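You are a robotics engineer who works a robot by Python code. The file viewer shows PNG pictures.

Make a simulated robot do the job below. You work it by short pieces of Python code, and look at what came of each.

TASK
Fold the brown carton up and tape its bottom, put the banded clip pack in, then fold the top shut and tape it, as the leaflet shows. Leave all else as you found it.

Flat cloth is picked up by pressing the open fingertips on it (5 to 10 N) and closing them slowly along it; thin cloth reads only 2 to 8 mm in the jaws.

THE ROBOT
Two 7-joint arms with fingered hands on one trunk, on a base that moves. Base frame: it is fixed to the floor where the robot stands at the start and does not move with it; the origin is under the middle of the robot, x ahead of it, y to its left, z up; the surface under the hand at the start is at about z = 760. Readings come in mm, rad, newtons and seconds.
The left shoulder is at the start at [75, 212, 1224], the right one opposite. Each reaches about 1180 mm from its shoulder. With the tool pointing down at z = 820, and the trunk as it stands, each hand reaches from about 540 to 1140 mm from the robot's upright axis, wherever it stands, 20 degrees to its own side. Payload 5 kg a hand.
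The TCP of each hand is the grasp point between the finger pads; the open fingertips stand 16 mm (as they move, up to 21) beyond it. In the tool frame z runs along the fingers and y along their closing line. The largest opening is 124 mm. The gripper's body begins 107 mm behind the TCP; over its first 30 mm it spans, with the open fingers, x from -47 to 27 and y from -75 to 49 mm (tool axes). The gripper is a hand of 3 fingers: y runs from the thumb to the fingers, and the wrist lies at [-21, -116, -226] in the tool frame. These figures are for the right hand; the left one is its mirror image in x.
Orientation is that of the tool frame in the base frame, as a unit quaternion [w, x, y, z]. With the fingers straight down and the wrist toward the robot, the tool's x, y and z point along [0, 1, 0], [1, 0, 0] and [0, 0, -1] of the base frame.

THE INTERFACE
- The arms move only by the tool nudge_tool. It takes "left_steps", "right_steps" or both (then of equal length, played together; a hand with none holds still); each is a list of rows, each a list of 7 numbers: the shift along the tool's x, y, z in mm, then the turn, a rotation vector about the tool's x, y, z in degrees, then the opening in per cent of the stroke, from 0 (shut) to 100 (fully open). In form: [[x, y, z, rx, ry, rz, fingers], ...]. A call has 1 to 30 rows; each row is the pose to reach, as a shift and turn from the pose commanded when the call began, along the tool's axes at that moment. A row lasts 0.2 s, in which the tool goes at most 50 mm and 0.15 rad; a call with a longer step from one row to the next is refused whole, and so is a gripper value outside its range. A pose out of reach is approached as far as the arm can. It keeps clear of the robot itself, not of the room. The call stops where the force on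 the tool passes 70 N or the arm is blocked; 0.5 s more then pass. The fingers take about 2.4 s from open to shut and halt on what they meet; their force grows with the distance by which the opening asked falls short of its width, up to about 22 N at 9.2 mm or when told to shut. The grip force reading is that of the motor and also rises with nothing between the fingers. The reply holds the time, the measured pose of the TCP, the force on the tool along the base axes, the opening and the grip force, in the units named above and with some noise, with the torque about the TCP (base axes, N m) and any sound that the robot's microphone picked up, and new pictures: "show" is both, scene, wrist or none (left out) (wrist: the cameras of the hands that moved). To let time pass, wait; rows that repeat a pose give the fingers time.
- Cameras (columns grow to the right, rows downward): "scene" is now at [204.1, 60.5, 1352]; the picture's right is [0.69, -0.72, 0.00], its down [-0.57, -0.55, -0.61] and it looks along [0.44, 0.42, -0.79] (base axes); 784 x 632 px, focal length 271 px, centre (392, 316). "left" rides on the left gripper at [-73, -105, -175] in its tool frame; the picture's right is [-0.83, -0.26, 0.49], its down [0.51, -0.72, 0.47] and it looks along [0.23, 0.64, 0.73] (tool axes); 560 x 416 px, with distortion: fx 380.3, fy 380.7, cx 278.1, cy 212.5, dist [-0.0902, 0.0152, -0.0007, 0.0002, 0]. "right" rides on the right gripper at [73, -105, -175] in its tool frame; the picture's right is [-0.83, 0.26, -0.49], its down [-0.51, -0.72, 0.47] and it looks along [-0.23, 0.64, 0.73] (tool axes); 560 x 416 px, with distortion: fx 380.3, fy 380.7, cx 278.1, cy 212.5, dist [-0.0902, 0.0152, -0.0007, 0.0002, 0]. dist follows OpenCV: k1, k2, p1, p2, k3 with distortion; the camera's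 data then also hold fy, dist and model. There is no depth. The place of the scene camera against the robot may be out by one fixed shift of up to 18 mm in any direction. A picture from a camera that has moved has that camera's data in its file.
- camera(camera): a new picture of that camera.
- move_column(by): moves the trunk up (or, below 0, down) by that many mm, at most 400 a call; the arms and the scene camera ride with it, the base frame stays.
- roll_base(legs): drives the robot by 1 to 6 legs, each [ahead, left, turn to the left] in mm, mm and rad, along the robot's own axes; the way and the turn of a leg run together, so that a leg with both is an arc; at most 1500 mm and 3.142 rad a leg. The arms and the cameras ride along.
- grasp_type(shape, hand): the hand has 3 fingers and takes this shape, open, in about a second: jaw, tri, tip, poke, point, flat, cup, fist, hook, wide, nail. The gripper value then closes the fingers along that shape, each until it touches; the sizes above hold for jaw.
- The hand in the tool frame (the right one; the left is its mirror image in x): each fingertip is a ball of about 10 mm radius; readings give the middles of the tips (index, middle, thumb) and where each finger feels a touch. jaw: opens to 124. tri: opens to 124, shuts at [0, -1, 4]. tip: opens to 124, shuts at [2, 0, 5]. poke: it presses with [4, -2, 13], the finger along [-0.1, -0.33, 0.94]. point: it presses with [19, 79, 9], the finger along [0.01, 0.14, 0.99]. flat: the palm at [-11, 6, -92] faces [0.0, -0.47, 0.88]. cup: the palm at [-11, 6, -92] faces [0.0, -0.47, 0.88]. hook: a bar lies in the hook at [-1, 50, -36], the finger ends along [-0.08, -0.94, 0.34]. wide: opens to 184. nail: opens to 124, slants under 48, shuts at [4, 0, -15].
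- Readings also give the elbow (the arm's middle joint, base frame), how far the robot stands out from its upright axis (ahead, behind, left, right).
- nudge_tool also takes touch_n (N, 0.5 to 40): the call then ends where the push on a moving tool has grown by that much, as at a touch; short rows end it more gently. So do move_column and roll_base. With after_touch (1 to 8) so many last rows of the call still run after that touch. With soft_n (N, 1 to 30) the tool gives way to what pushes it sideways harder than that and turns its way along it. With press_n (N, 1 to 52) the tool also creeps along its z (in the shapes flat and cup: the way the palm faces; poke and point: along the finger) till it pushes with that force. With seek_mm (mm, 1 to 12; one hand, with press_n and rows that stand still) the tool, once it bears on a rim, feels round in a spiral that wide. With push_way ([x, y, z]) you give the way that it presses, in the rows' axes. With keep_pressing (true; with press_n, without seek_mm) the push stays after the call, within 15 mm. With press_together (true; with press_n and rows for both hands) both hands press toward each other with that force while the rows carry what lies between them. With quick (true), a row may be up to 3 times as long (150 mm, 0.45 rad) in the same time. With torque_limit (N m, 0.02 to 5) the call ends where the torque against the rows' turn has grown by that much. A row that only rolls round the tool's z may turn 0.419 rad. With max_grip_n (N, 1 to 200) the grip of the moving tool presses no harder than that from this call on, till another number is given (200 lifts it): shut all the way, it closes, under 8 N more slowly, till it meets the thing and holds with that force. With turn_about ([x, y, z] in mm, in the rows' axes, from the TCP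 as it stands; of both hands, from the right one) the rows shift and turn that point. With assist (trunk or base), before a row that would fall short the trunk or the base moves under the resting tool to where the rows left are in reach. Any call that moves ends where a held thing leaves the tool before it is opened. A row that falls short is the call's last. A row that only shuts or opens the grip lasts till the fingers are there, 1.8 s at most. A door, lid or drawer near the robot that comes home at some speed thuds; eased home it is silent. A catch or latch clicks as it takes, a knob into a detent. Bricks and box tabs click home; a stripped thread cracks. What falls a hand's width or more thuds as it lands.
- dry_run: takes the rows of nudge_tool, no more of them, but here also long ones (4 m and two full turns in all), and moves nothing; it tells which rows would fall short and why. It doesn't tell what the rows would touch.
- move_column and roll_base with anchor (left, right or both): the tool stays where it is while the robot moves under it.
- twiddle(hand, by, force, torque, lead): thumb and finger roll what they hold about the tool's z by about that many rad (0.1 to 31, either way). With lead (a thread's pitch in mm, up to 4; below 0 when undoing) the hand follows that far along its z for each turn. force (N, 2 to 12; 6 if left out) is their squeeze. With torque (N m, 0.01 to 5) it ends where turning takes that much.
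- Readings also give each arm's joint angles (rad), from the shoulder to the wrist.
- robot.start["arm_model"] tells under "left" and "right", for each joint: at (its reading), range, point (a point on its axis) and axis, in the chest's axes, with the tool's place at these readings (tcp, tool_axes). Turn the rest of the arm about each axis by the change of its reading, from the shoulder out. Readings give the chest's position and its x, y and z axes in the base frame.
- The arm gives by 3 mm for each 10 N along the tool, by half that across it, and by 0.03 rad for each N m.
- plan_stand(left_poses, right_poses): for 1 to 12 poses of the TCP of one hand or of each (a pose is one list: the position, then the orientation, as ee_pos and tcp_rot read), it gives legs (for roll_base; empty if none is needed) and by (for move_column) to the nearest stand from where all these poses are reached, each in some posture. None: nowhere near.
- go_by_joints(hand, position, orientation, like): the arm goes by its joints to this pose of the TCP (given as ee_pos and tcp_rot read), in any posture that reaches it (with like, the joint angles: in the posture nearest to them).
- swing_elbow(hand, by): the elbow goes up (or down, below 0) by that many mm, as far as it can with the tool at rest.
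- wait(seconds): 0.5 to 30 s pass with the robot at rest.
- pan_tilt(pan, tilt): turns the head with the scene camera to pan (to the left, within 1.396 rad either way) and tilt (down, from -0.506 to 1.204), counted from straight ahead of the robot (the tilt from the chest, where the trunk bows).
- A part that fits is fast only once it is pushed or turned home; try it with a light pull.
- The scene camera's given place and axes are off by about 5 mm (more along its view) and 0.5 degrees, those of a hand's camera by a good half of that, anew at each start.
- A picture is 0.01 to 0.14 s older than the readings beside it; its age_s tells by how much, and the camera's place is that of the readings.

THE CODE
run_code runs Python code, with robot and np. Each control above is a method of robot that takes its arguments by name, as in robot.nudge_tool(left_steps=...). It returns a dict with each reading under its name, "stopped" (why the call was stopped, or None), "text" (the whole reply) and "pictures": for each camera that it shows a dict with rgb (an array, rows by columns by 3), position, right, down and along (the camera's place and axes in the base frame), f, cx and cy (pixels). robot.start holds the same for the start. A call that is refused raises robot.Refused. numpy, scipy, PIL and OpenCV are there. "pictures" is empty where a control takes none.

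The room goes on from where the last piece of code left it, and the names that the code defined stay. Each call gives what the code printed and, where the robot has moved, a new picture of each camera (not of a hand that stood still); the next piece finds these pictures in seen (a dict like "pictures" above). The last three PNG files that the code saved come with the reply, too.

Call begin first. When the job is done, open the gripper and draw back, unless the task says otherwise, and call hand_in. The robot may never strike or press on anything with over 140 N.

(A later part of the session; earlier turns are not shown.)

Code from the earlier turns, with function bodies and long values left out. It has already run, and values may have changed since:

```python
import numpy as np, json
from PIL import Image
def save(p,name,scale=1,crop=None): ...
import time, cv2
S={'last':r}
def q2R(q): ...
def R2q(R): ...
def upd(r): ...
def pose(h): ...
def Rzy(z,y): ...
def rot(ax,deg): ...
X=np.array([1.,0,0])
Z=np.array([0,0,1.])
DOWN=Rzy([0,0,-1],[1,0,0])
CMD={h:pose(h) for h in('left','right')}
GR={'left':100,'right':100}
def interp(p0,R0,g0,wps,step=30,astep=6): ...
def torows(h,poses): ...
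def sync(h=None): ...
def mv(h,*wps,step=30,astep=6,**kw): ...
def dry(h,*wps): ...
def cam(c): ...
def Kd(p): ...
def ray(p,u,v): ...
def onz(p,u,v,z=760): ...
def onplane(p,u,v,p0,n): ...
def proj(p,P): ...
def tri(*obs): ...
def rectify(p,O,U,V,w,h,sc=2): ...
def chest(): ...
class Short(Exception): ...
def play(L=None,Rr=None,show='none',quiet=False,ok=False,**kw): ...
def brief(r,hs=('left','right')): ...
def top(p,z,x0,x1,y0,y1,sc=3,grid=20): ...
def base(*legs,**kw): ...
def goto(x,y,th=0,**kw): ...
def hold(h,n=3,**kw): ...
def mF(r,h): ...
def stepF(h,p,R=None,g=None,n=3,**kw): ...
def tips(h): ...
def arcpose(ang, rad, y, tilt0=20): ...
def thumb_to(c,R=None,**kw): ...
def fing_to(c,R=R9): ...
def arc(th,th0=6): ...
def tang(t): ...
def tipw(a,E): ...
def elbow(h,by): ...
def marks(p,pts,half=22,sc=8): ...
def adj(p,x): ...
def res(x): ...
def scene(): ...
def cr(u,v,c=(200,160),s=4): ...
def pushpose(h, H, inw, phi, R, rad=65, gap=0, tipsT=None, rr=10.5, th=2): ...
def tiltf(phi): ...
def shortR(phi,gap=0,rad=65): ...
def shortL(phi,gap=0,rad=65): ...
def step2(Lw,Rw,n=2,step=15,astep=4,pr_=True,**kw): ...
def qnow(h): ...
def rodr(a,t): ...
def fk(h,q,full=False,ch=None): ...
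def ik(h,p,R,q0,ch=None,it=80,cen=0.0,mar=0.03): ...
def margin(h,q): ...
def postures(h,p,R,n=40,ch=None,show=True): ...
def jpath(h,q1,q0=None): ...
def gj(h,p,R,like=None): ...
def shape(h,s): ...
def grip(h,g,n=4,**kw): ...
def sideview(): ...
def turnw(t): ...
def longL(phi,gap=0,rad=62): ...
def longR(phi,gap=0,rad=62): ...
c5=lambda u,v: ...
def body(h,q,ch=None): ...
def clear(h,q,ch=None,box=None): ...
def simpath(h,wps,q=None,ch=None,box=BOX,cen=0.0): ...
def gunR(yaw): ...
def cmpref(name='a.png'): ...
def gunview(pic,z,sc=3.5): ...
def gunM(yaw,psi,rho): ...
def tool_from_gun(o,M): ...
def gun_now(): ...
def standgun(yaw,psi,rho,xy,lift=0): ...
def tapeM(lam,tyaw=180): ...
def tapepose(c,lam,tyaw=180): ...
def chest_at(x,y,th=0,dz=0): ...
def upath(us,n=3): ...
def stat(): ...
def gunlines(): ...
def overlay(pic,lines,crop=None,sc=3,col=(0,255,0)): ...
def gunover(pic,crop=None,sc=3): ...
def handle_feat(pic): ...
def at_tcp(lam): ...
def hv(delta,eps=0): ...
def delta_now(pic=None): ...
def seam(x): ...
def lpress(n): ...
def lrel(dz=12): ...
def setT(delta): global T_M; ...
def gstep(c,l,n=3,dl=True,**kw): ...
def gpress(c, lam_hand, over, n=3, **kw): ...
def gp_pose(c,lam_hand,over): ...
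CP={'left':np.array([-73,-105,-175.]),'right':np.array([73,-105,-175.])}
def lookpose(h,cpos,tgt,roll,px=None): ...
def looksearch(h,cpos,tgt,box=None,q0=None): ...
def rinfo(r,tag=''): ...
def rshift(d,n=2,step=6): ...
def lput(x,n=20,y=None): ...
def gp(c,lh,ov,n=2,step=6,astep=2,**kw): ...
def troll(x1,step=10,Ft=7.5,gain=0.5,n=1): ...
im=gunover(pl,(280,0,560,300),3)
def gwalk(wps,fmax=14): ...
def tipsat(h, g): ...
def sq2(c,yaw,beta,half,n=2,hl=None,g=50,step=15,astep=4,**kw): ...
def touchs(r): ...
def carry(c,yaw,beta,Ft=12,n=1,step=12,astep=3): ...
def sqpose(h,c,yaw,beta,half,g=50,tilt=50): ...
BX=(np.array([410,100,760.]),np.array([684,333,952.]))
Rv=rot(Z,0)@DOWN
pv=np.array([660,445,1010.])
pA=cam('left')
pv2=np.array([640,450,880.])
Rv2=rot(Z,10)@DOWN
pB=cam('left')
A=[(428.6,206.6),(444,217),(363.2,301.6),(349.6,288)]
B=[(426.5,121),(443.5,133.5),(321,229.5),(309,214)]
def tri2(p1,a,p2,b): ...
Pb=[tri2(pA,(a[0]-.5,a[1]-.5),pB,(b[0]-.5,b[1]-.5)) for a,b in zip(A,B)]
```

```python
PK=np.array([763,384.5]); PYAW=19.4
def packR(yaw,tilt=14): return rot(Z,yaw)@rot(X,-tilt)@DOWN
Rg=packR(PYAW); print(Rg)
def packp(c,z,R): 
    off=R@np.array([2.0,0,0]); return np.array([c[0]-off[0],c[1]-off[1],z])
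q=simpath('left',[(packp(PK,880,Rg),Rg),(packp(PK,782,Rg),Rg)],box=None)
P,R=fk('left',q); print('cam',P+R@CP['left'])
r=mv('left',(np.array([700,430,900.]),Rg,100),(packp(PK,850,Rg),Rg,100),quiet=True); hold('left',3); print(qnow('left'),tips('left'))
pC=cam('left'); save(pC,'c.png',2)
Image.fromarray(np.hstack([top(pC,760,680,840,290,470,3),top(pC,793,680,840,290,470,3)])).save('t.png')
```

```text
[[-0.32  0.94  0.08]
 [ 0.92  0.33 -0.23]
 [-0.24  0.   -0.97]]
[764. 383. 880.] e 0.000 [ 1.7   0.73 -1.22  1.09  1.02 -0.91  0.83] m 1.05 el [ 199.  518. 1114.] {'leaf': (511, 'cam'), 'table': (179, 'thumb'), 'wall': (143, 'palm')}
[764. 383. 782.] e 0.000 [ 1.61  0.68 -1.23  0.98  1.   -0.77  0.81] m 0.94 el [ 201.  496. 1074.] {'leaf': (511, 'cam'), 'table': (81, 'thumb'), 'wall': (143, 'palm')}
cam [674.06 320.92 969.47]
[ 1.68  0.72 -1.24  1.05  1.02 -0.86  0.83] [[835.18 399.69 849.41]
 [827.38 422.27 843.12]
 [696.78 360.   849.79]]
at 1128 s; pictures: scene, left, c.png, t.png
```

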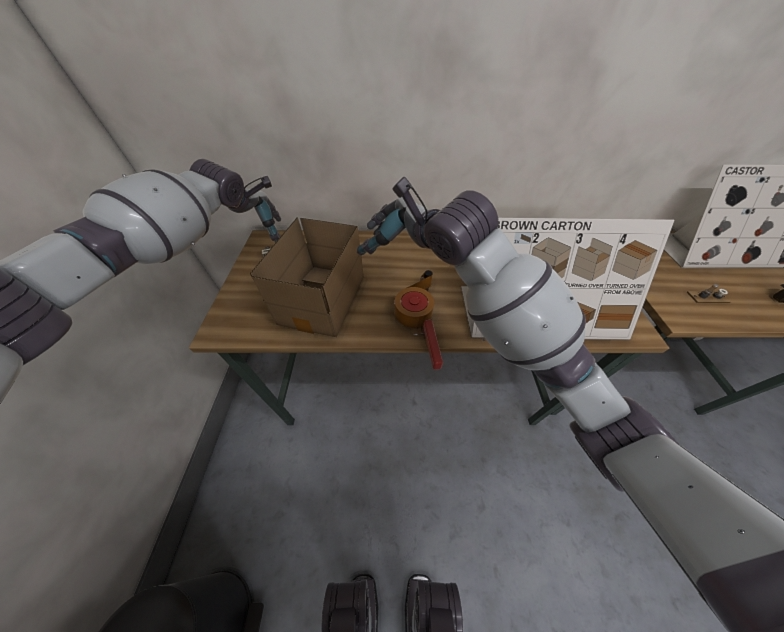

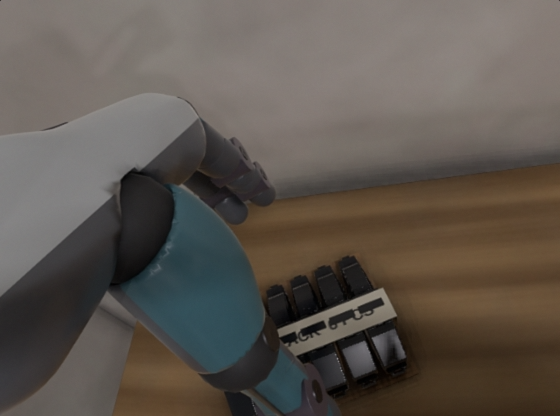

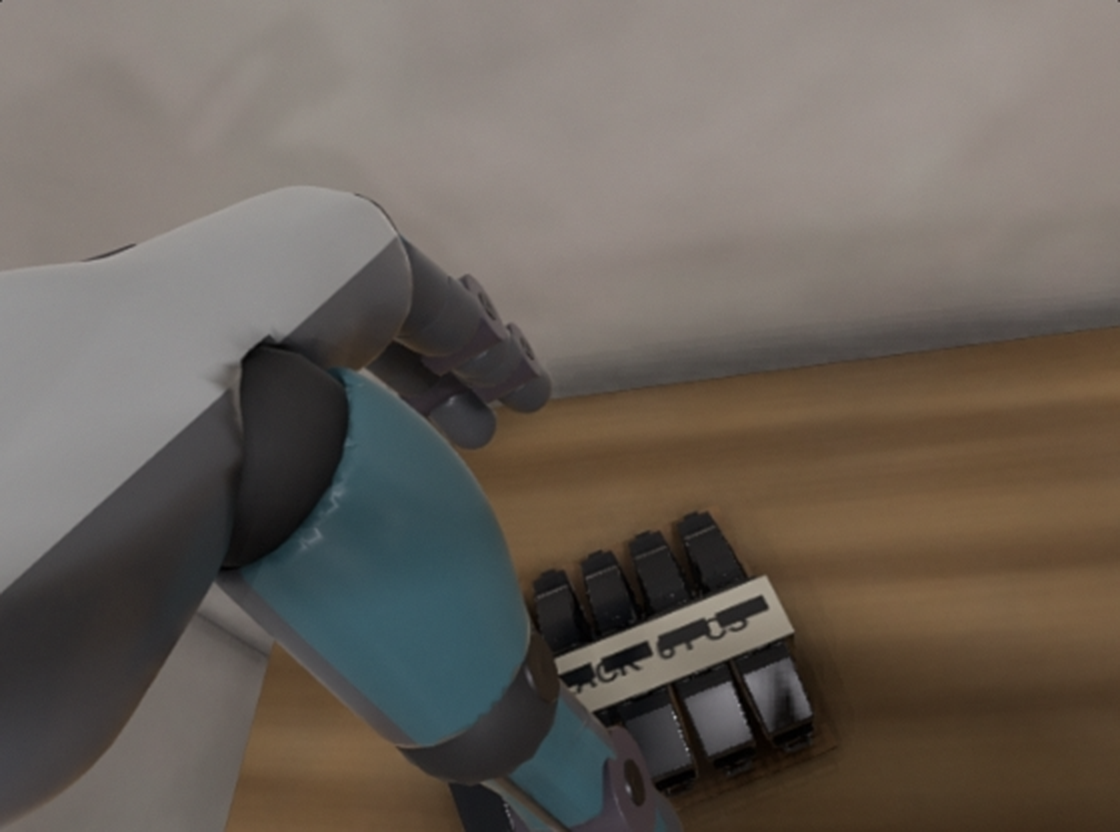

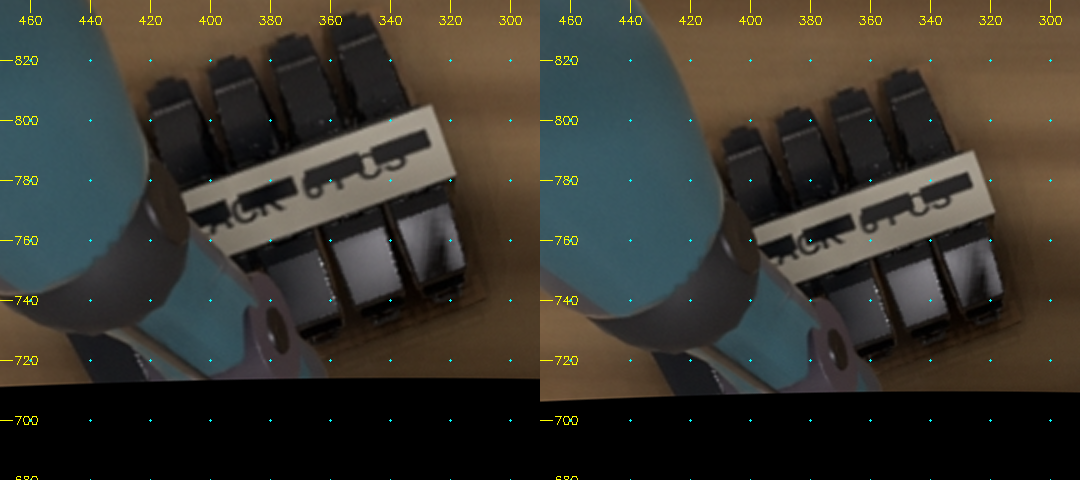

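```python
PK=np.array([765.5,385.3])
for z in (815,800,790,783):
    r=stepF('left',packp(PK,z,Rg),Rg,100,n=1)
    if np.linalg.norm(mF(r,'left'))>2.5: break
print(tips('left'))
save(scene(),'s.png',5,(200,170,360,300))
```

```text
[765.  384.7 814.5] F [-0.9  0.   0.8] T [-0.06, 0.02, -0.01] w 115.5 g 0.0 | oF [-0.7 -0.8 -0.5]
[765.6 382.8 799.2] F [ 0.1 -0.1  0.6] T [0.0, -0.01, 0.0] w 115.5 g 0.1 | oF [ 0.4  1.1 -0.4]
[764.7 383.4 791.9] F [ 0.2 -1.1  0.7] T [-0.03, 0.02, 0.04] w 115.5 g 0.1 | oF [-0.1 -0.3  0.5]
[764.2 383.7 784.2] F [0.6 0.  1. ] T [0.0, -0.02, 0.01] w 115.5 g 0.0 | oF [-0.2  0.5 -0.1] left_touch: [[-5.9, 66.9, 12.0], -, -]
[[834.19 398.41 782.32]
 [826.43 420.99 775.98]
 [695.76 358.87 782.5 ]]
at 1134 s; pictures: scene, left, s.png
```

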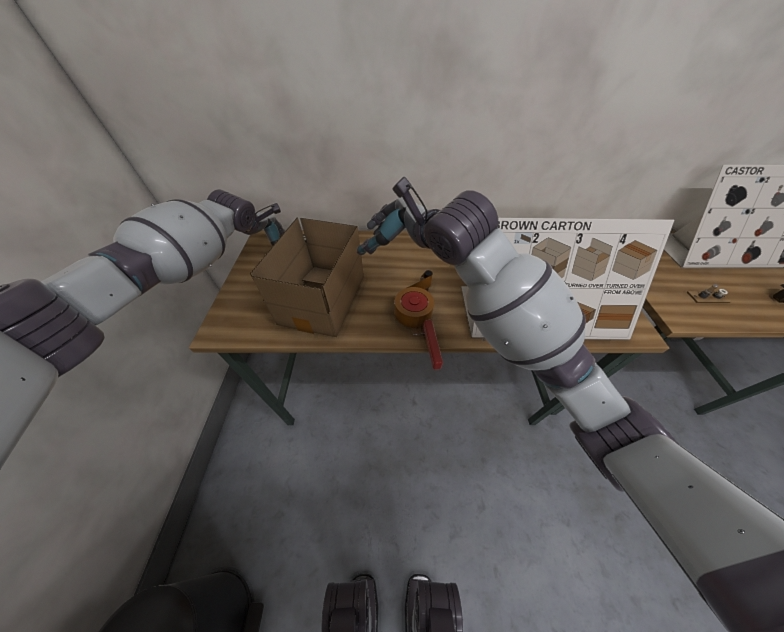

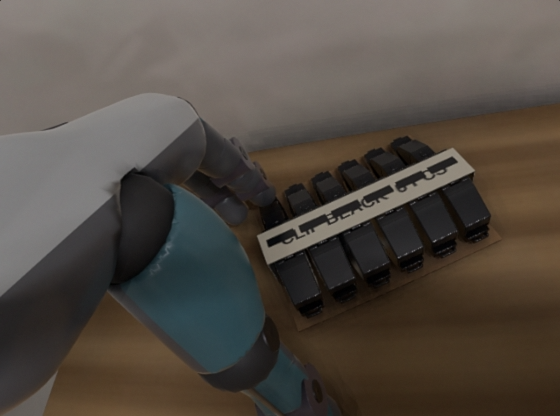

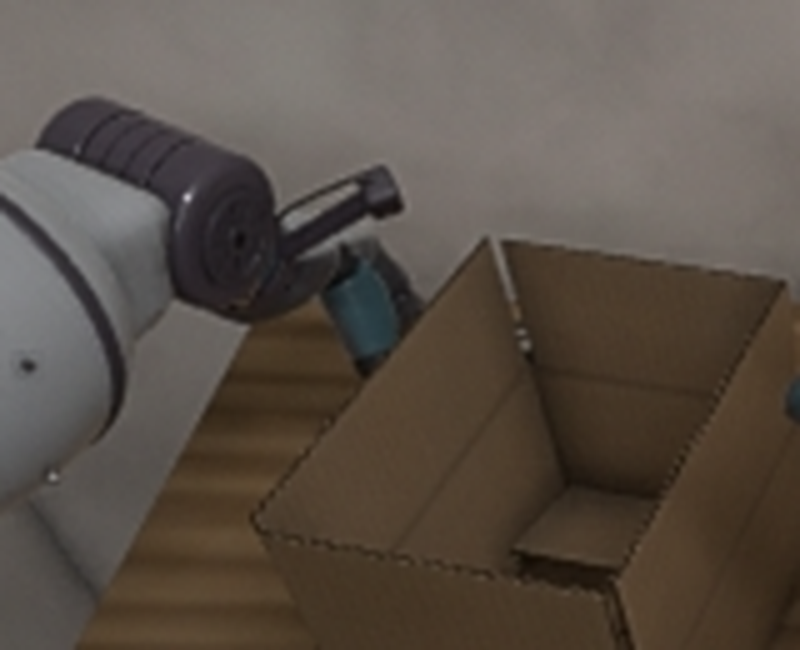

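```python
nP=rot(Z,PYAW)@X
PK=PK+7*nP[:2]
r=stepF('left',packp(PK,785,Rg),Rg,100,n=1)
r=stepF('left',packp(PK,780,Rg),Rg,100,n=2)
print(tips('left'))
for g in (94,88,82):
    r=stepF('left',CMD['left'][0],Rg,g,n=3,max_grip_n=12)
print(tips('left'))
```

```text
[771.6 385.9 784.3] F [0.9 0.  0.9] T [0.0, 0.0, -0.02] w 116.0 g 0.1 | oF [-0.1  0.8  0.4]
[771.8 385.9 780.1] F [-0.81  0.21  2.22] T [0.12, -0.18, 0.05] w 117.7 g 0.1 | oF [-0.17 -0.39 -0.05] left_touch: [-, [21.9, 74.8, 16.5], -]
[[842.05 401.45 778.37]
 [835.01 423.19 771.18]
 [704.2  361.42 777.95]]
[772.1 386.1 780.2] F [0.4  0.   2.03] T [0.1, -0.17, 0.0] w 115.1 g 0.0 | oF [ 0.03 -0.12 -0.11] left_touch: [-, [21.0, 69.0, 16.0], -]
[771.8 385.5 780.2] F [-0.05  0.34  2.31] T [0.09, -0.13, -0.01] w 108.9 g 0.1 | oF [ 0.1   0.03 -0.11] left_touch: [-, [22.8, 65.8, 16.5], -]
[772.2 386.  779.7] F [ 0.32 -0.08  2.54] T [0.08, -0.09, 0.02] w 102.1 g 0.0 | oF [-0.17  0.1   0.14] left_touch: [-, [20.8, 62.1, 15.0], -]
[[832.24 397.62 776.89]
 [825.15 418.73 771.95]
 [715.19 364.55 775.04]]
at 1142 s; pictures: scene, left
```

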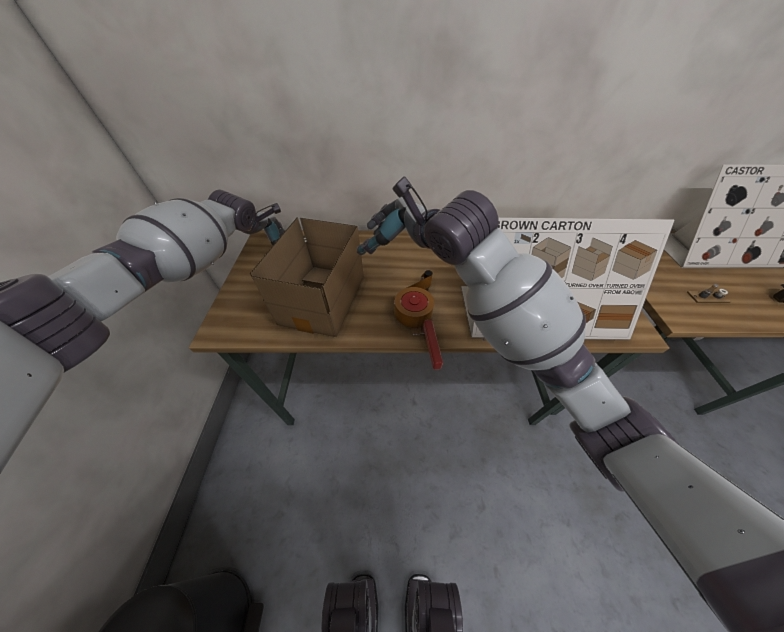

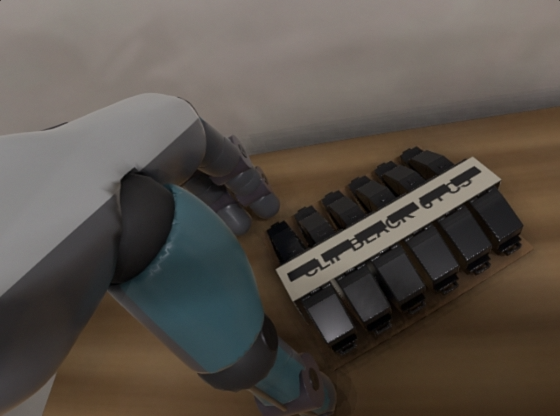

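```python
r=stepF('left',packp(PK,782.3,Rg),Rg,82,n=1)
for g in (76,70,62,50):
    r=stepF('left',CMD['left'][0],Rg,g,n=3,max_grip_n=14)
print(tips('left'))
```

```text
[772.5 385.8 781.3] F [-0.3  0.4  0.3] T [0.0, -0.01, -0.02] w 102.7 g 0.2 | oF [-0.4 -0.2  0.7] left_touch: [-, [22.3, 62.6, 16.3], -]
[772.5 386.  781.4] F [0.09 0.04 0.17] T [0.0, -0.03, 0.02] w 96.2 g 0.0 | oF [-0.03  0.05 -0.14]
[772.5 386.  781.3] F [0.03 0.03 0.04] T [0.01, -0.01, 0.03] w 87.6 g 0.0 | oF [-0.01  0.12  0.  ]
[772.5 386.1 781.2] F [ 0.09 -0.08  0.07] T [-0.02, -0.01, 0.01] w 76.3 g 0.0 | oF [-0.04 -0.11 -0.08]
[772.5 386.1 781.1] F [ 0.13 -0.16  0.22] T [0.0, -0.01, -0.01] w 60.5 g 0.1 | oF [ 0.12 -0.15 -0.09]
[[814.96 391.16 778.12]
 [805.92 412.65 773.11]
 [733.73 371.54 777.42]]
at 1149 s; pictures: scene, left
```

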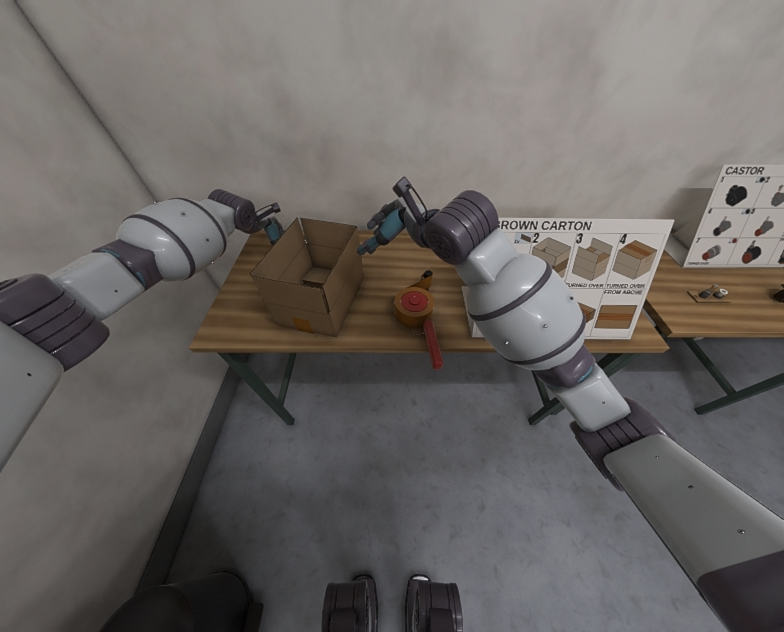

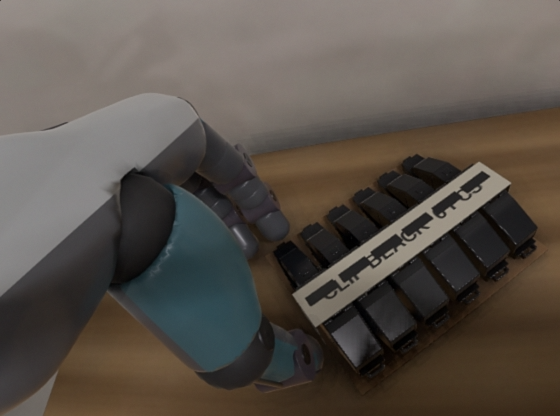

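```python
pD=cam('left'); print(pD['position'],pose('left'))
for uv in [(480,162),(510,185),(318,330),(293,293)]: print(onz(pD,*uv,793),onz(pD,*uv,780))
print([proj(pD,t) for t in tips('left')],proj(pD,pose('left')[0]))
Image.fromarray(np.hstack([top(pD,760,680,860,230,450,3),top(pD,793,680,860,230,450,3)])).save('t.png')
```

```text
[683.7 324.7 969.4] (array([772.5, 386.1, 781.1]), array([[-0.33,  0.94,  0.08],
       [ 0.91,  0.34, -0.23],
       [-0.24, -0.  , -0.97]]))
[836.83 266.62 793.  ] [848.12 262.34 780.  ]
[817.97 255.82 793.  ] [827.87 250.75 780.  ]
[745.38 360.27 793.  ] [749.92 362.9  780.  ]
[765.53 373.49 793.  ] [771.56 377.09 780.  ]
[array([[274.92, 232.06]]), array([[244.42, 251.43]]), array([[301.99, 363.58]])] [[277.05 291.63]]
at 1149 s; pictures: t.png
```

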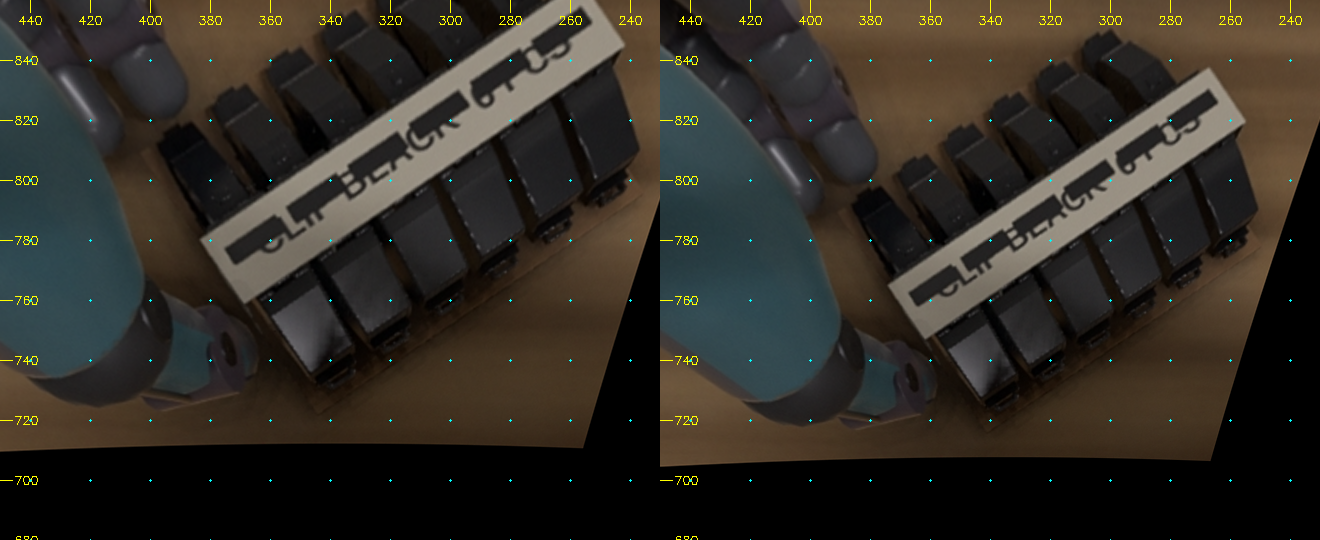

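```python
r=mv('left',(CMD['left'][0]+[-5,14,10],Rg),(np.array([745,410,860.]),Rg),step=10,quiet=True)
r=shape('left','wide'); sync('left'); print(GR, S['last']['left_fingertips'],S['last']['left_width'])
for g in (80,70):
    r=grip('left',g,4); print(g,r['left_fingertips'],r['left_width'])
pE=cam('left'); save(pE,'e.png',2)
Image.fromarray(np.hstack([top(pE,762,680,880,220,430,3),top(pE,793,680,880,220,430,3)])).save('t.png')
```

```text
{'left': 100, 'right': 50.0} [[-7.9, 98.9, -17.8], [16.2, 96.6, -15.6], [0.9, -101.3, -15.6]] 175.5
80 [[-8.0, 83.0, -2.9], [15.1, 83.9, -1.8], [0.2, -83.2, -5.1]] 147.7
70 [[-8.7, 73.3, 2.9], [15.5, 75.2, 3.9], [0.1, -75.2, 1.6]] 127.6
at 1157 s; pictures: scene, left, e.png, t.png
```

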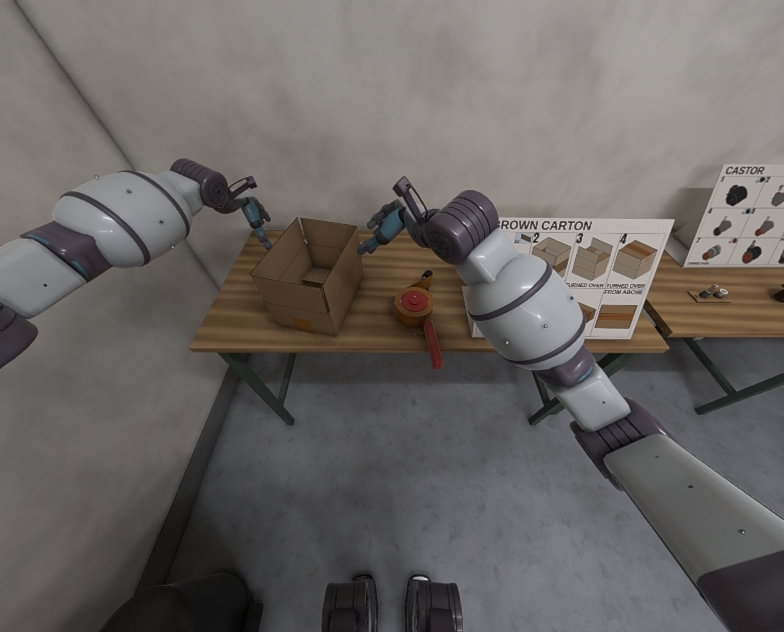

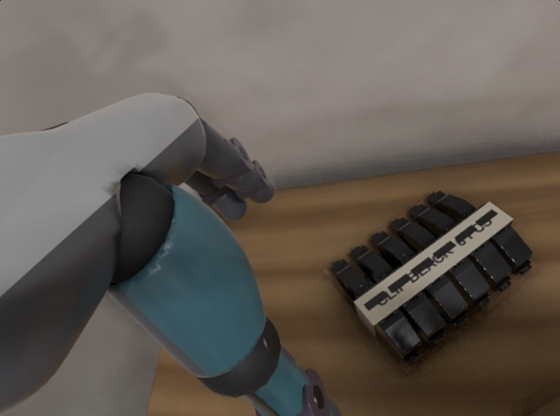

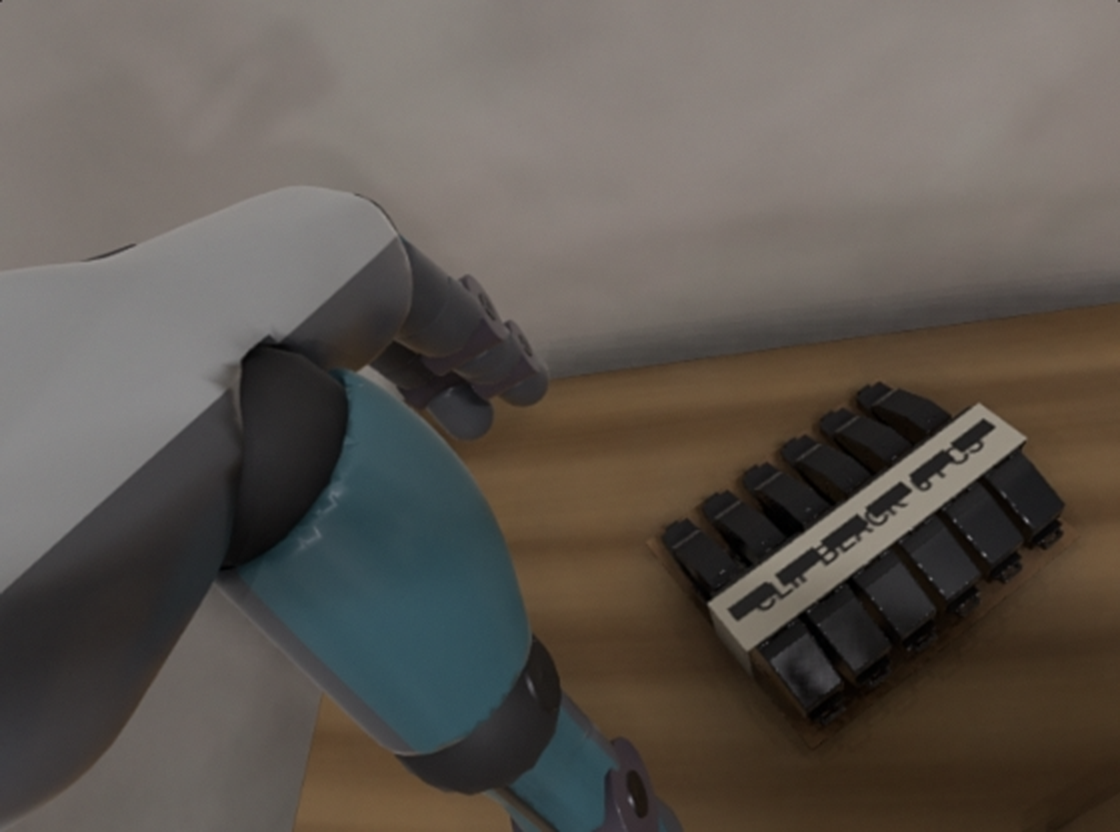

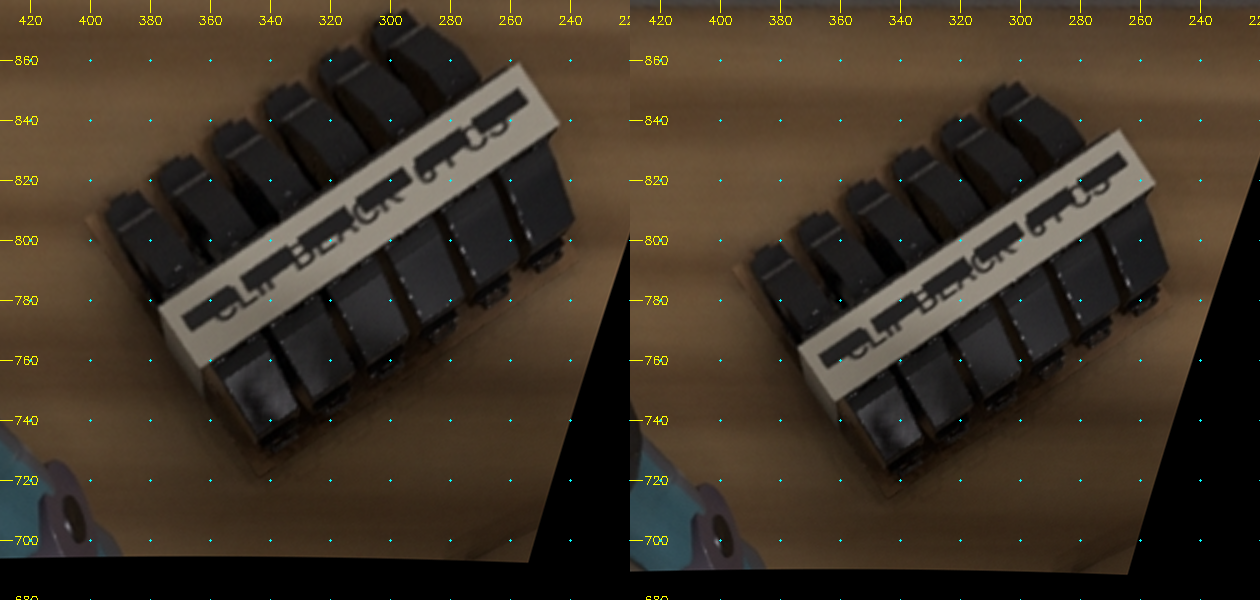

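```python
PK=np.array([793,315.2]); PYAW=-56.0
Rg=packR(PYAW,11)
q=simpath('left',[(np.array([770,370,880.]),packR(-20,11)),(packp(PK,860,Rg),Rg),(packp(PK,781,Rg),Rg)],box=None)
P,R=fk('left',q); print('cam',P+R@CP['left'])
r=mv('left',(np.array([760,380,880.]),packR(-20,11),86),(packp(PK,850,Rg),Rg,86),quiet=True); r=hold('left',3); print(qnow('left'),tips('left'),r['left_width'],r['stands out'])
pF=cam('left'); save(pF,'e.png',2)
im=top(pF,793,700,880,220,430,4).copy()
for t in tips('left'): cv2.circle(im,(int((430-t[1])*4),int((880-t[0])*4)),44,(0,255,0),1)
Image.fromarray(im).save('t.png')
```

```text
[770. 370. 880.] e 0.000 [ 1.74  0.59 -1.12  0.7   1.59 -0.99 -0.35] m 0.66 el [ 241.  460. 1121.] {'leaf': (556, 'cam'), 'table': (180, 'thumb'), 'wall': (108, 'palm')}
[791. 314. 860.] e 0.202 [ 1.87  0.25 -1.06  0.06  1.77 -1.36 -1.24] m 0.03 el [ 307.  310. 1163.] {'leaf': (495, 'elbow'), 'table': (163, 'thumb'), 'wall': (103, 'palm')}
[791. 314. 781.] e 0.258 [ 1.78  0.25 -1.07  0.06  1.81 -1.29 -1.3 ] m 0.03 el [ 299.  307. 1123.] {'leaf': (484, 'elbow'), 'table': (87, 'thumb'), 'wall': (118, 'palm')}
cam [632.13 355.44 972.58]
t 1159.5 stopped: None
  left p [773.7, 351.6, 866.3] z [-0.11 -0.16 -0.98] y [ 0.81 -0.58  0.01] F [-0.6, -0.2, -0.5] T [-0.01, -0.01, 0.03] w 157.4 g 0.2 el [296.4, 351.8, 1152.5]
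   | left hand out of reach, approached as far as the arm can: row 11 (row 11: the arm is stretched; short by 11.0 mm and 0.087 rad)
Traceback (most recent call last):
  File "code157", line 5, in <module>
    r=mv('left',(np.array([760,380,880.]),packR(-20,11),86),(packp(PK,850,Rg),Rg,86),quiet=True); r=hold('left',3); print(qnow('left'),tips('left'),r['left_width'],r['stands out'])
  File "code2", line 73, in mv
    return play(**{('L' if h=='left' else 'Rr'):s},**kw)
  File "code7", line 24, in play
    if (bad or r['stopped']) and not ok and 'touch_n' not in kw: raise Short(str(r['stopped']))
                                                                 ^^^^^^^^^^^^^^^^^^^^^^^^^^^^^^
Short: None
at 1159 s; pictures: scene, left
```

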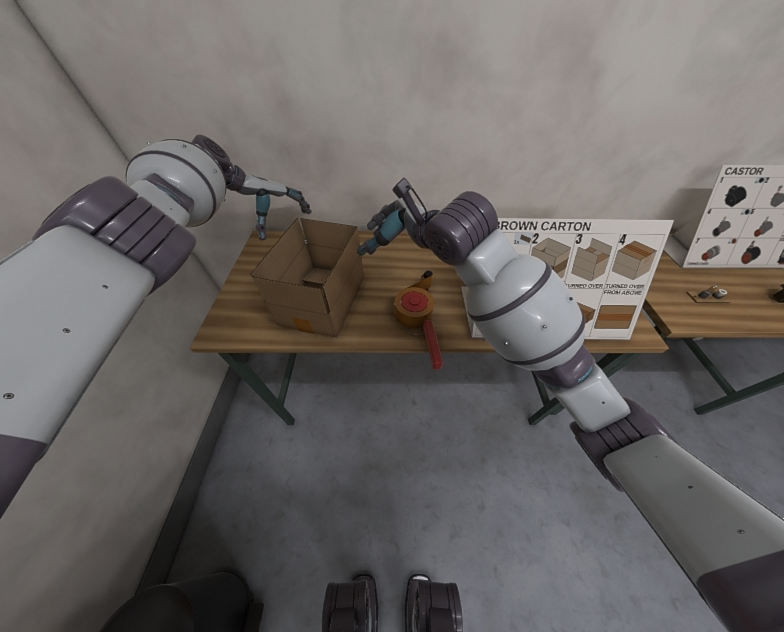

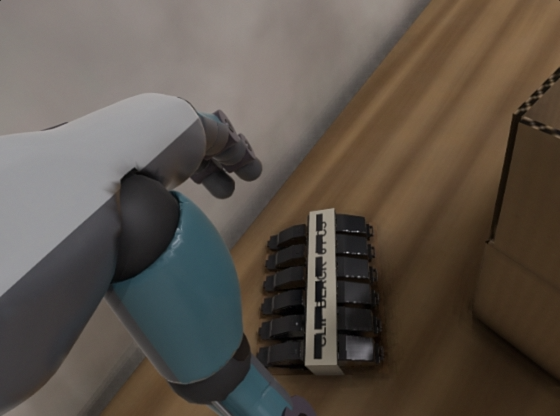

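```python
sync('left'); sync('right')
r=step2([(np.array([665,400,900.]),packR(-35,11),86)],[(np.array([420,40,1040.]),CMD['right'][1],50)],n=0,step=25)
goto(-130,10,0); sync('left'); sync('right'); print(S['last']['robot x, y, heading'],pose('left')[0],pose('right')[0],clear('right',qnow('right')))
q=simpath('left',[(packp(PK,860,Rg),Rg),(packp(PK,781,Rg),Rg),(packp(PK,1000,Rg),Rg),(np.array([556,215,1000.]),packR(-13.5,11)),(np.array([556,215,790.]),packR(-13.5,11))],box=None)
```

```text
L [664.1 398.8 900.4] [ 1.3 -0.4 -0.5] R [ 420.3   39.7 1042.4] [ 0.1  0.  -0.1]
base [-130.6, 8.3, 0.001] None
[-130.6, 8.3, 0.001] [764.7 394.8 901.1] [ 519.1   36.  1043.7] {'leaf': (148, 'elbow'), 'table': (123, 'elbow'), 'wall': (406, 'palm')}
[791. 314. 860.] e 0.000 [ 1.69  0.58 -1.06  0.74  1.77 -1.29 -0.92] m 0.70 el [ 337.  453. 1103.] {'leaf': (571, 'palm'), 'table': (160, 'thumb'), 'wall': (49, 'palm')}
[791. 314. 781.] e 0.000 [ 1.64  0.51 -1.06  0.59  1.78 -1.24 -1.05] m 0.55 el [ 344.  422. 1075.] {'leaf': (557, 'fore'), 'table': (81, 'thumb'), 'wall': (49, 'palm')}
[ 791.  314. 1000.] e 0.000 [ 1.83  0.62 -1.06  0.83  1.77 -1.41 -0.78] m 0.60 el [ 341.  472. 1163.] {'leaf': (583, 'thumb'), 'table': (300, 'thumb'), 'wall': (49, 'palm')}
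[ 556.  215. 1000.] e 0.000 [ 1.67  1.12 -1.15  2.09  1.16 -1.11  0.81] m 0.43 el [ 168.  634. 1158.] {'leaf': (429, 'thumb'), 'table': (300, 'thumb'), 'wall': (96, 'elbow')}
[556. 215. 790.] e 0.000 [ 1.41  1.06 -1.28  1.96  0.85 -0.83  0.86] m 0.55 el [ 157.  620. 1084.] {'leaf': (389, 'cam'), 'table': (90, 'thumb'), 'wall': (110, 'elbow')}
at 1164 s; pictures: scene, right, left
```

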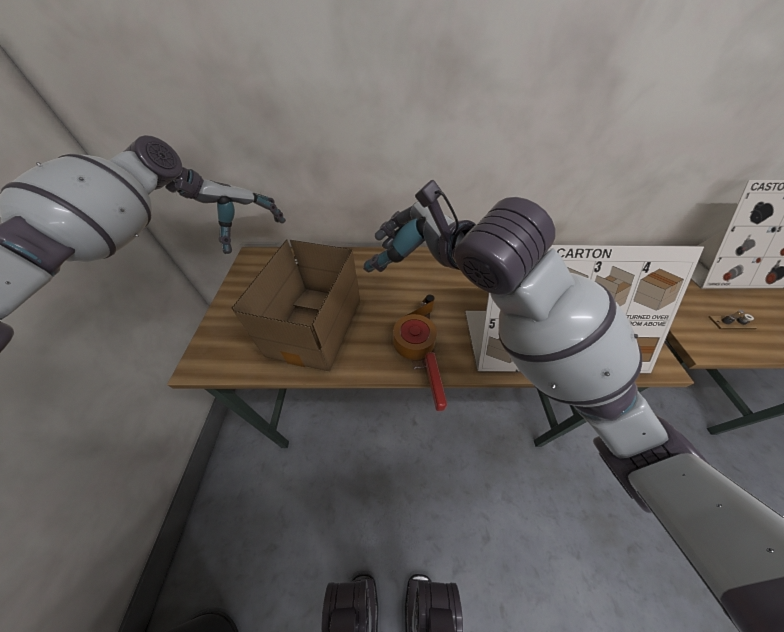

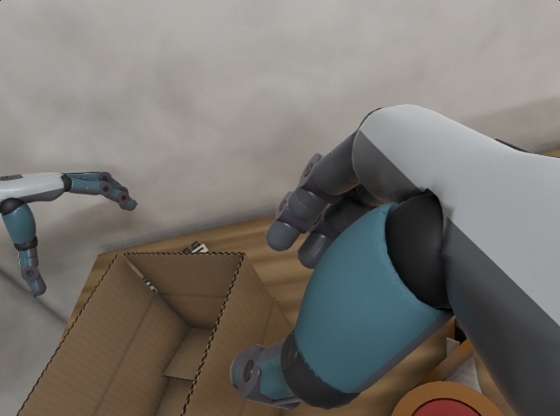

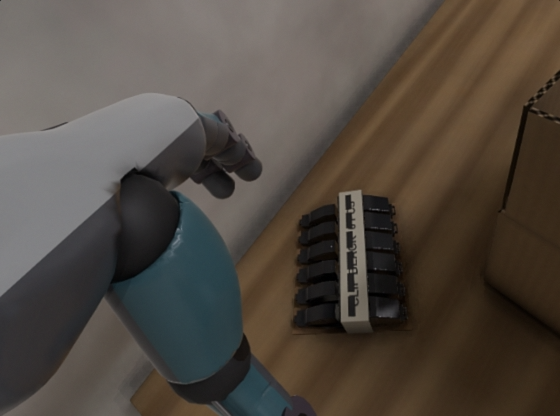

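```python
r=mv('left',(packp(PK,845,Rg),Rg,86),step=15,astep=4,quiet=True); r=hold('left',3); print(qnow('left'),tips('left'),r['left_width'],r['stands out'],mF(r,'left'))
pF=cam('left'); save(pF,'e.png',2)
im=top(pF,793,700,880,220,430,4).copy()
for t in tips('left'): cv2.circle(im,(int((430-t[1])*4),int((880-t[0])*4)),44,(0,255,0),1)
Image.fromarray(im).save('t.png')
```

```text
[ 1.67  0.56 -1.03  0.72  1.75 -1.28 -0.94] [[836.58 238.34 851.99]
 [855.43 249.99 846.42]
 [743.61 389.02 850.28]] 157.4 [1016.0, 260.0, 561.0, 503.0] [0.22 0.04 0.17]
at 1166 s; pictures: scene, left, e.png, t.png
```

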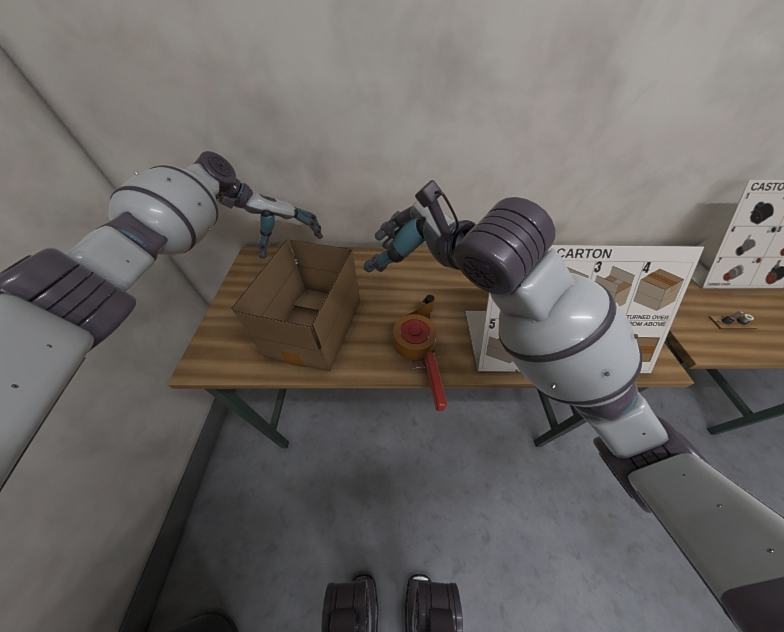

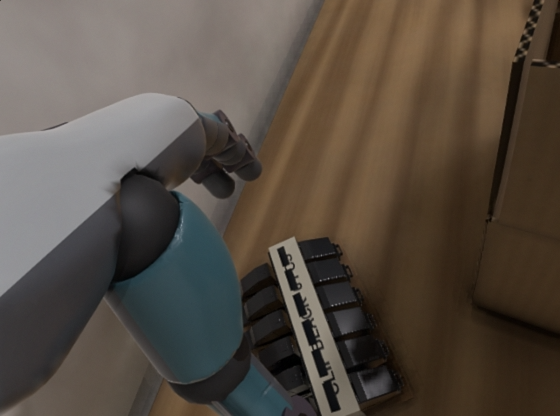

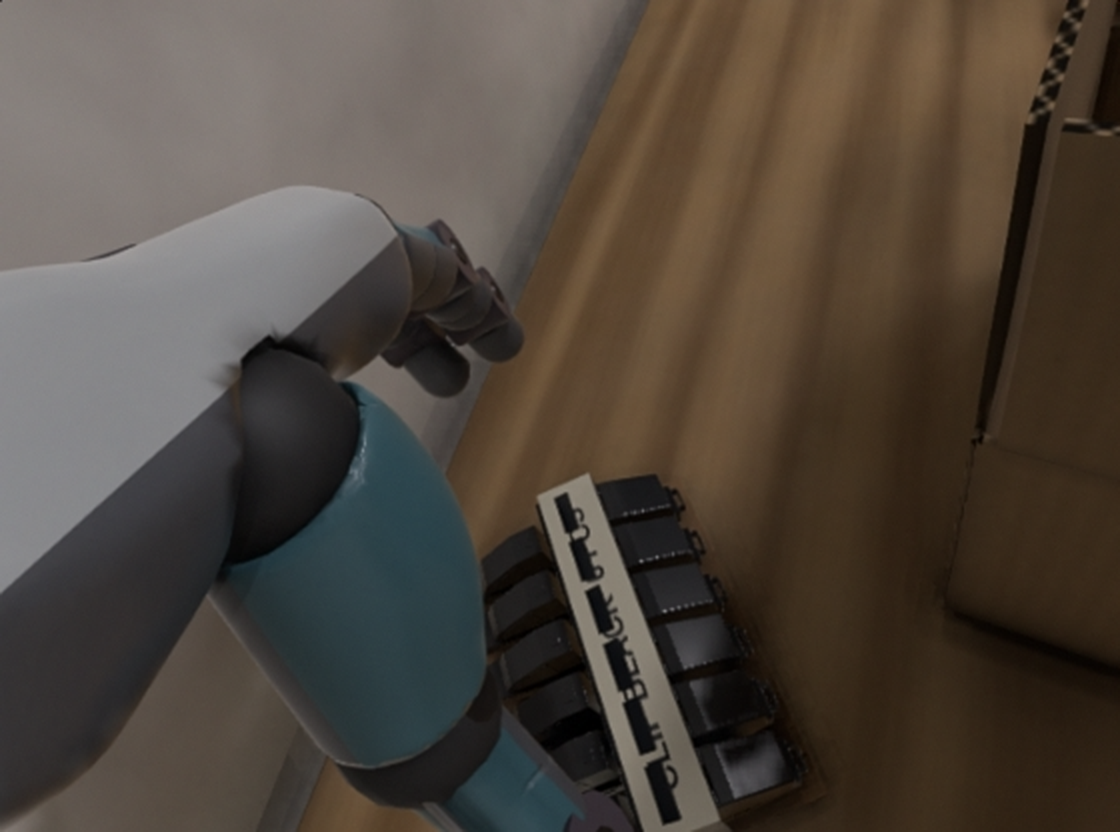

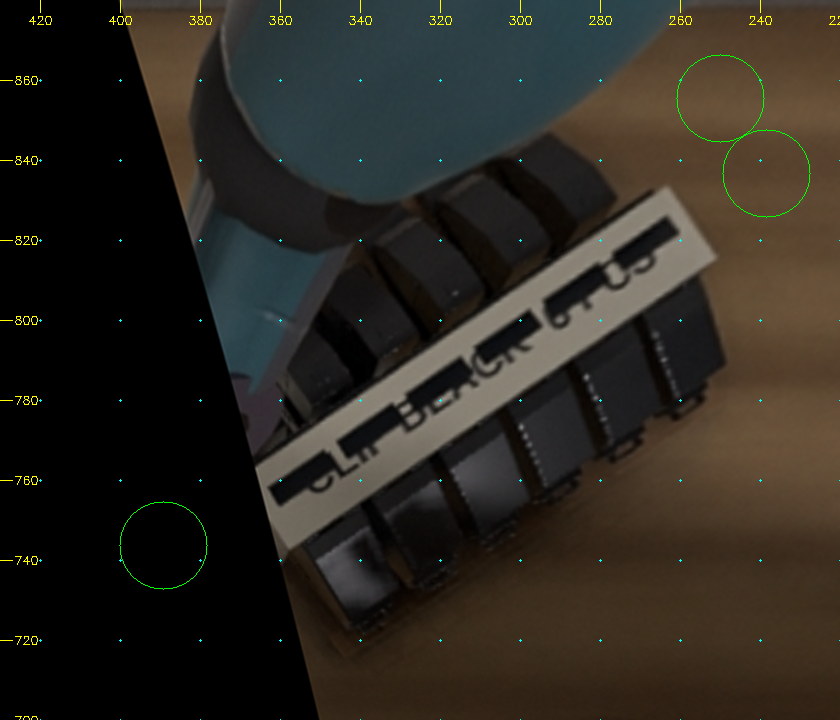

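```python
PK=np.array([788.5,311.8])
r=mv('left',(packp(PK,820,Rg),Rg,86),step=8,quiet=True)
for z in (800,790,783):
    r=mv('left',(packp(PK,z,Rg),Rg,86),step=3,quiet=True,touch_n=1.5,ok=True); print(r['left_ee_pos'],r['stopped'],mF(r,'left'),touchs(r))
    if r['stopped']: break
save(cam('left'),'e.png',2); print(tips('left'))
```

```text
[787.7, 310.0, 798.9] None [-0.4 -0.5  0.6] []
[785.5, 310.5, 790.8] None [ 0.1 -0.2 -0.5] []
[786.2, 309.5, 783.6] None [-0.3  0.   0.8] []
[[830.28 232.92 792.03]
 [849.11 244.64 786.55]
 [737.12 383.49 791.62]]
at 1171 s; pictures: scene, left, e.png
```

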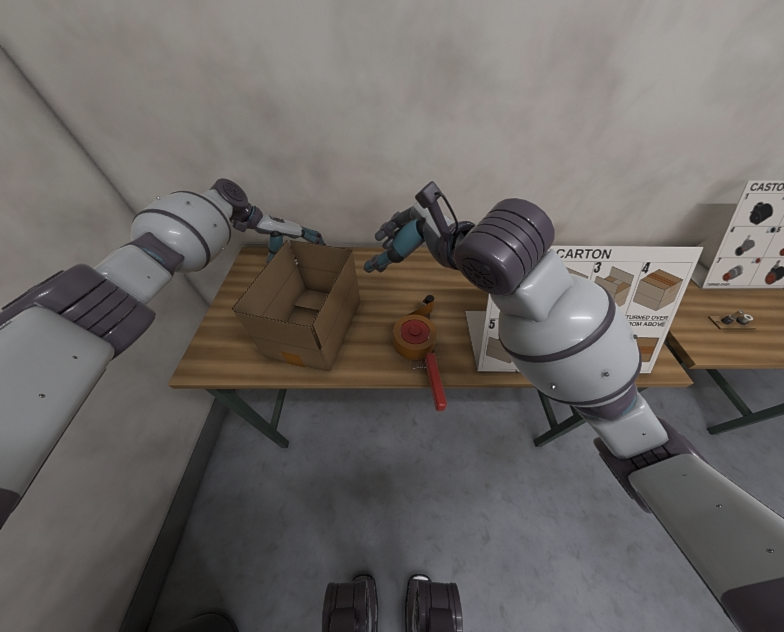

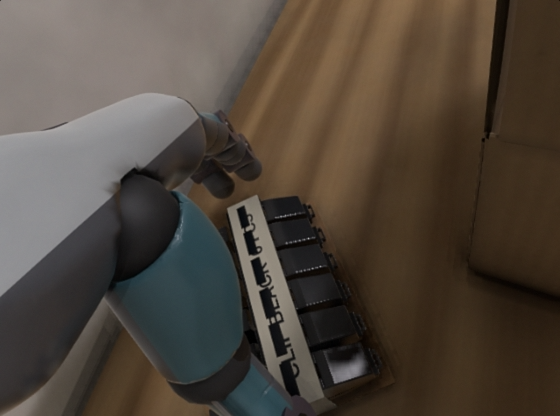

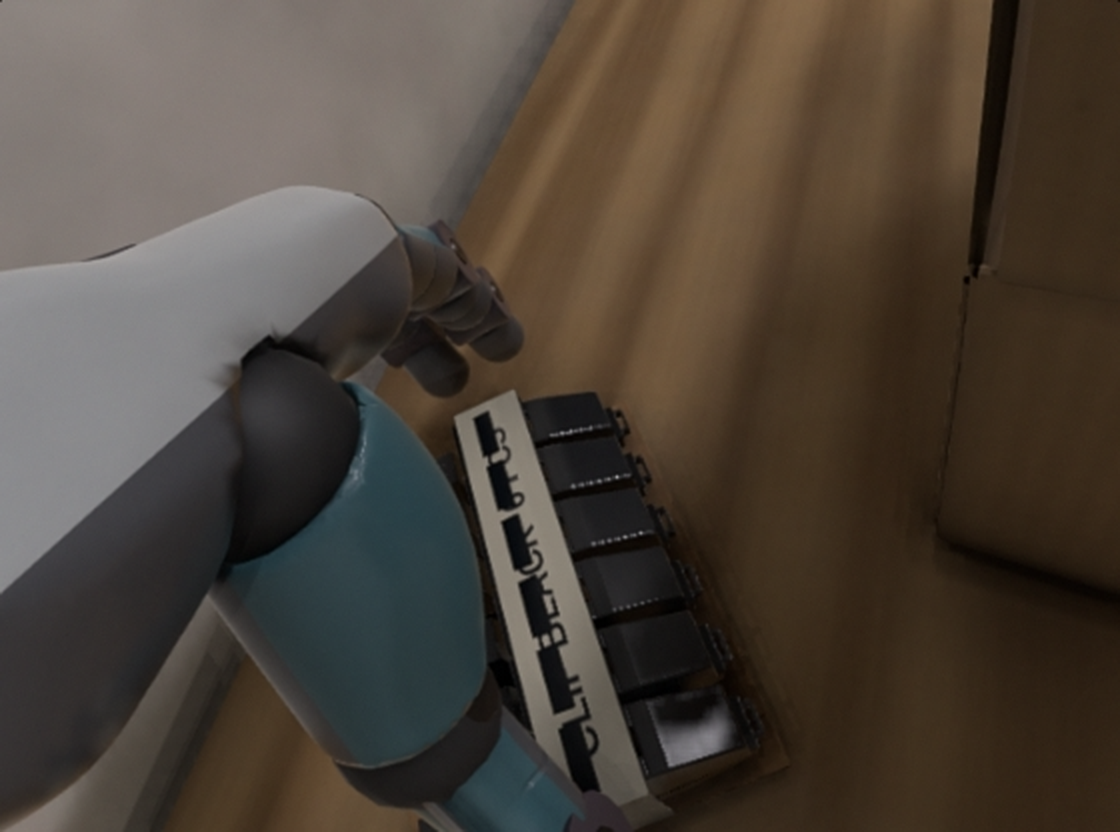

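```python
r=stepF('left',packp(PK,780.5,Rg),Rg,80,n=2)
for g in (74,69,62,55):
    r=stepF('left',CMD['left'][0],Rg,g,n=3,max_grip_n=14)
print(tips('left'))
```

```text
[786.6 310.  782.1] F [-0.2   0.09 -0.28] T [0.03, -0.02, -0.03] w 149.8 g 0.0 | oF [ 0.11 -0.32  0.06]
[786.6 310.  782.2] F [-0.04 -0.12 -0.02] T [0.01, -0.01, 0.0] w 137.0 g 0.0 | oF [0.05 0.13 0.09]
[786.1 309.8 782.2] F [0.15 0.01 0.87] T [0.07, 0.05, -0.07] w 118.4 g 4.2 | oF [-0.16 -0.17 -0.22] left_touch: [[-8.3, 62.4, -5.4], -, [-0.5, -63.9, -6.5]]
[787.5 309.2 784.1] F [-0.47  0.26  3.14] T [-0.07, 0.02, -0.02] w 118.5 g 9.5 | oF [-0.16 -0.1  -0.08] left_touch: [[-7.9, 62.1, -3.9], -, [-0.6, -63.3, -6.6]]
[787.3 309.4 784.2] F [-0.44  0.62  3.45] T [0.04, 0.02, -0.03] w 114.8 g 13.8 | oF [-0.17  0.11  0.22] left_touch: [[-7.7, 61.5, -5.1], [15.8, 63.2, 4.3], [0.5, -64.2, -5.7]]
[[820.   245.56 783.22]
 [839.2  258.82 777.41]
 [745.95 369.93 783.22]]
at 1177 s; pictures: scene, left
```

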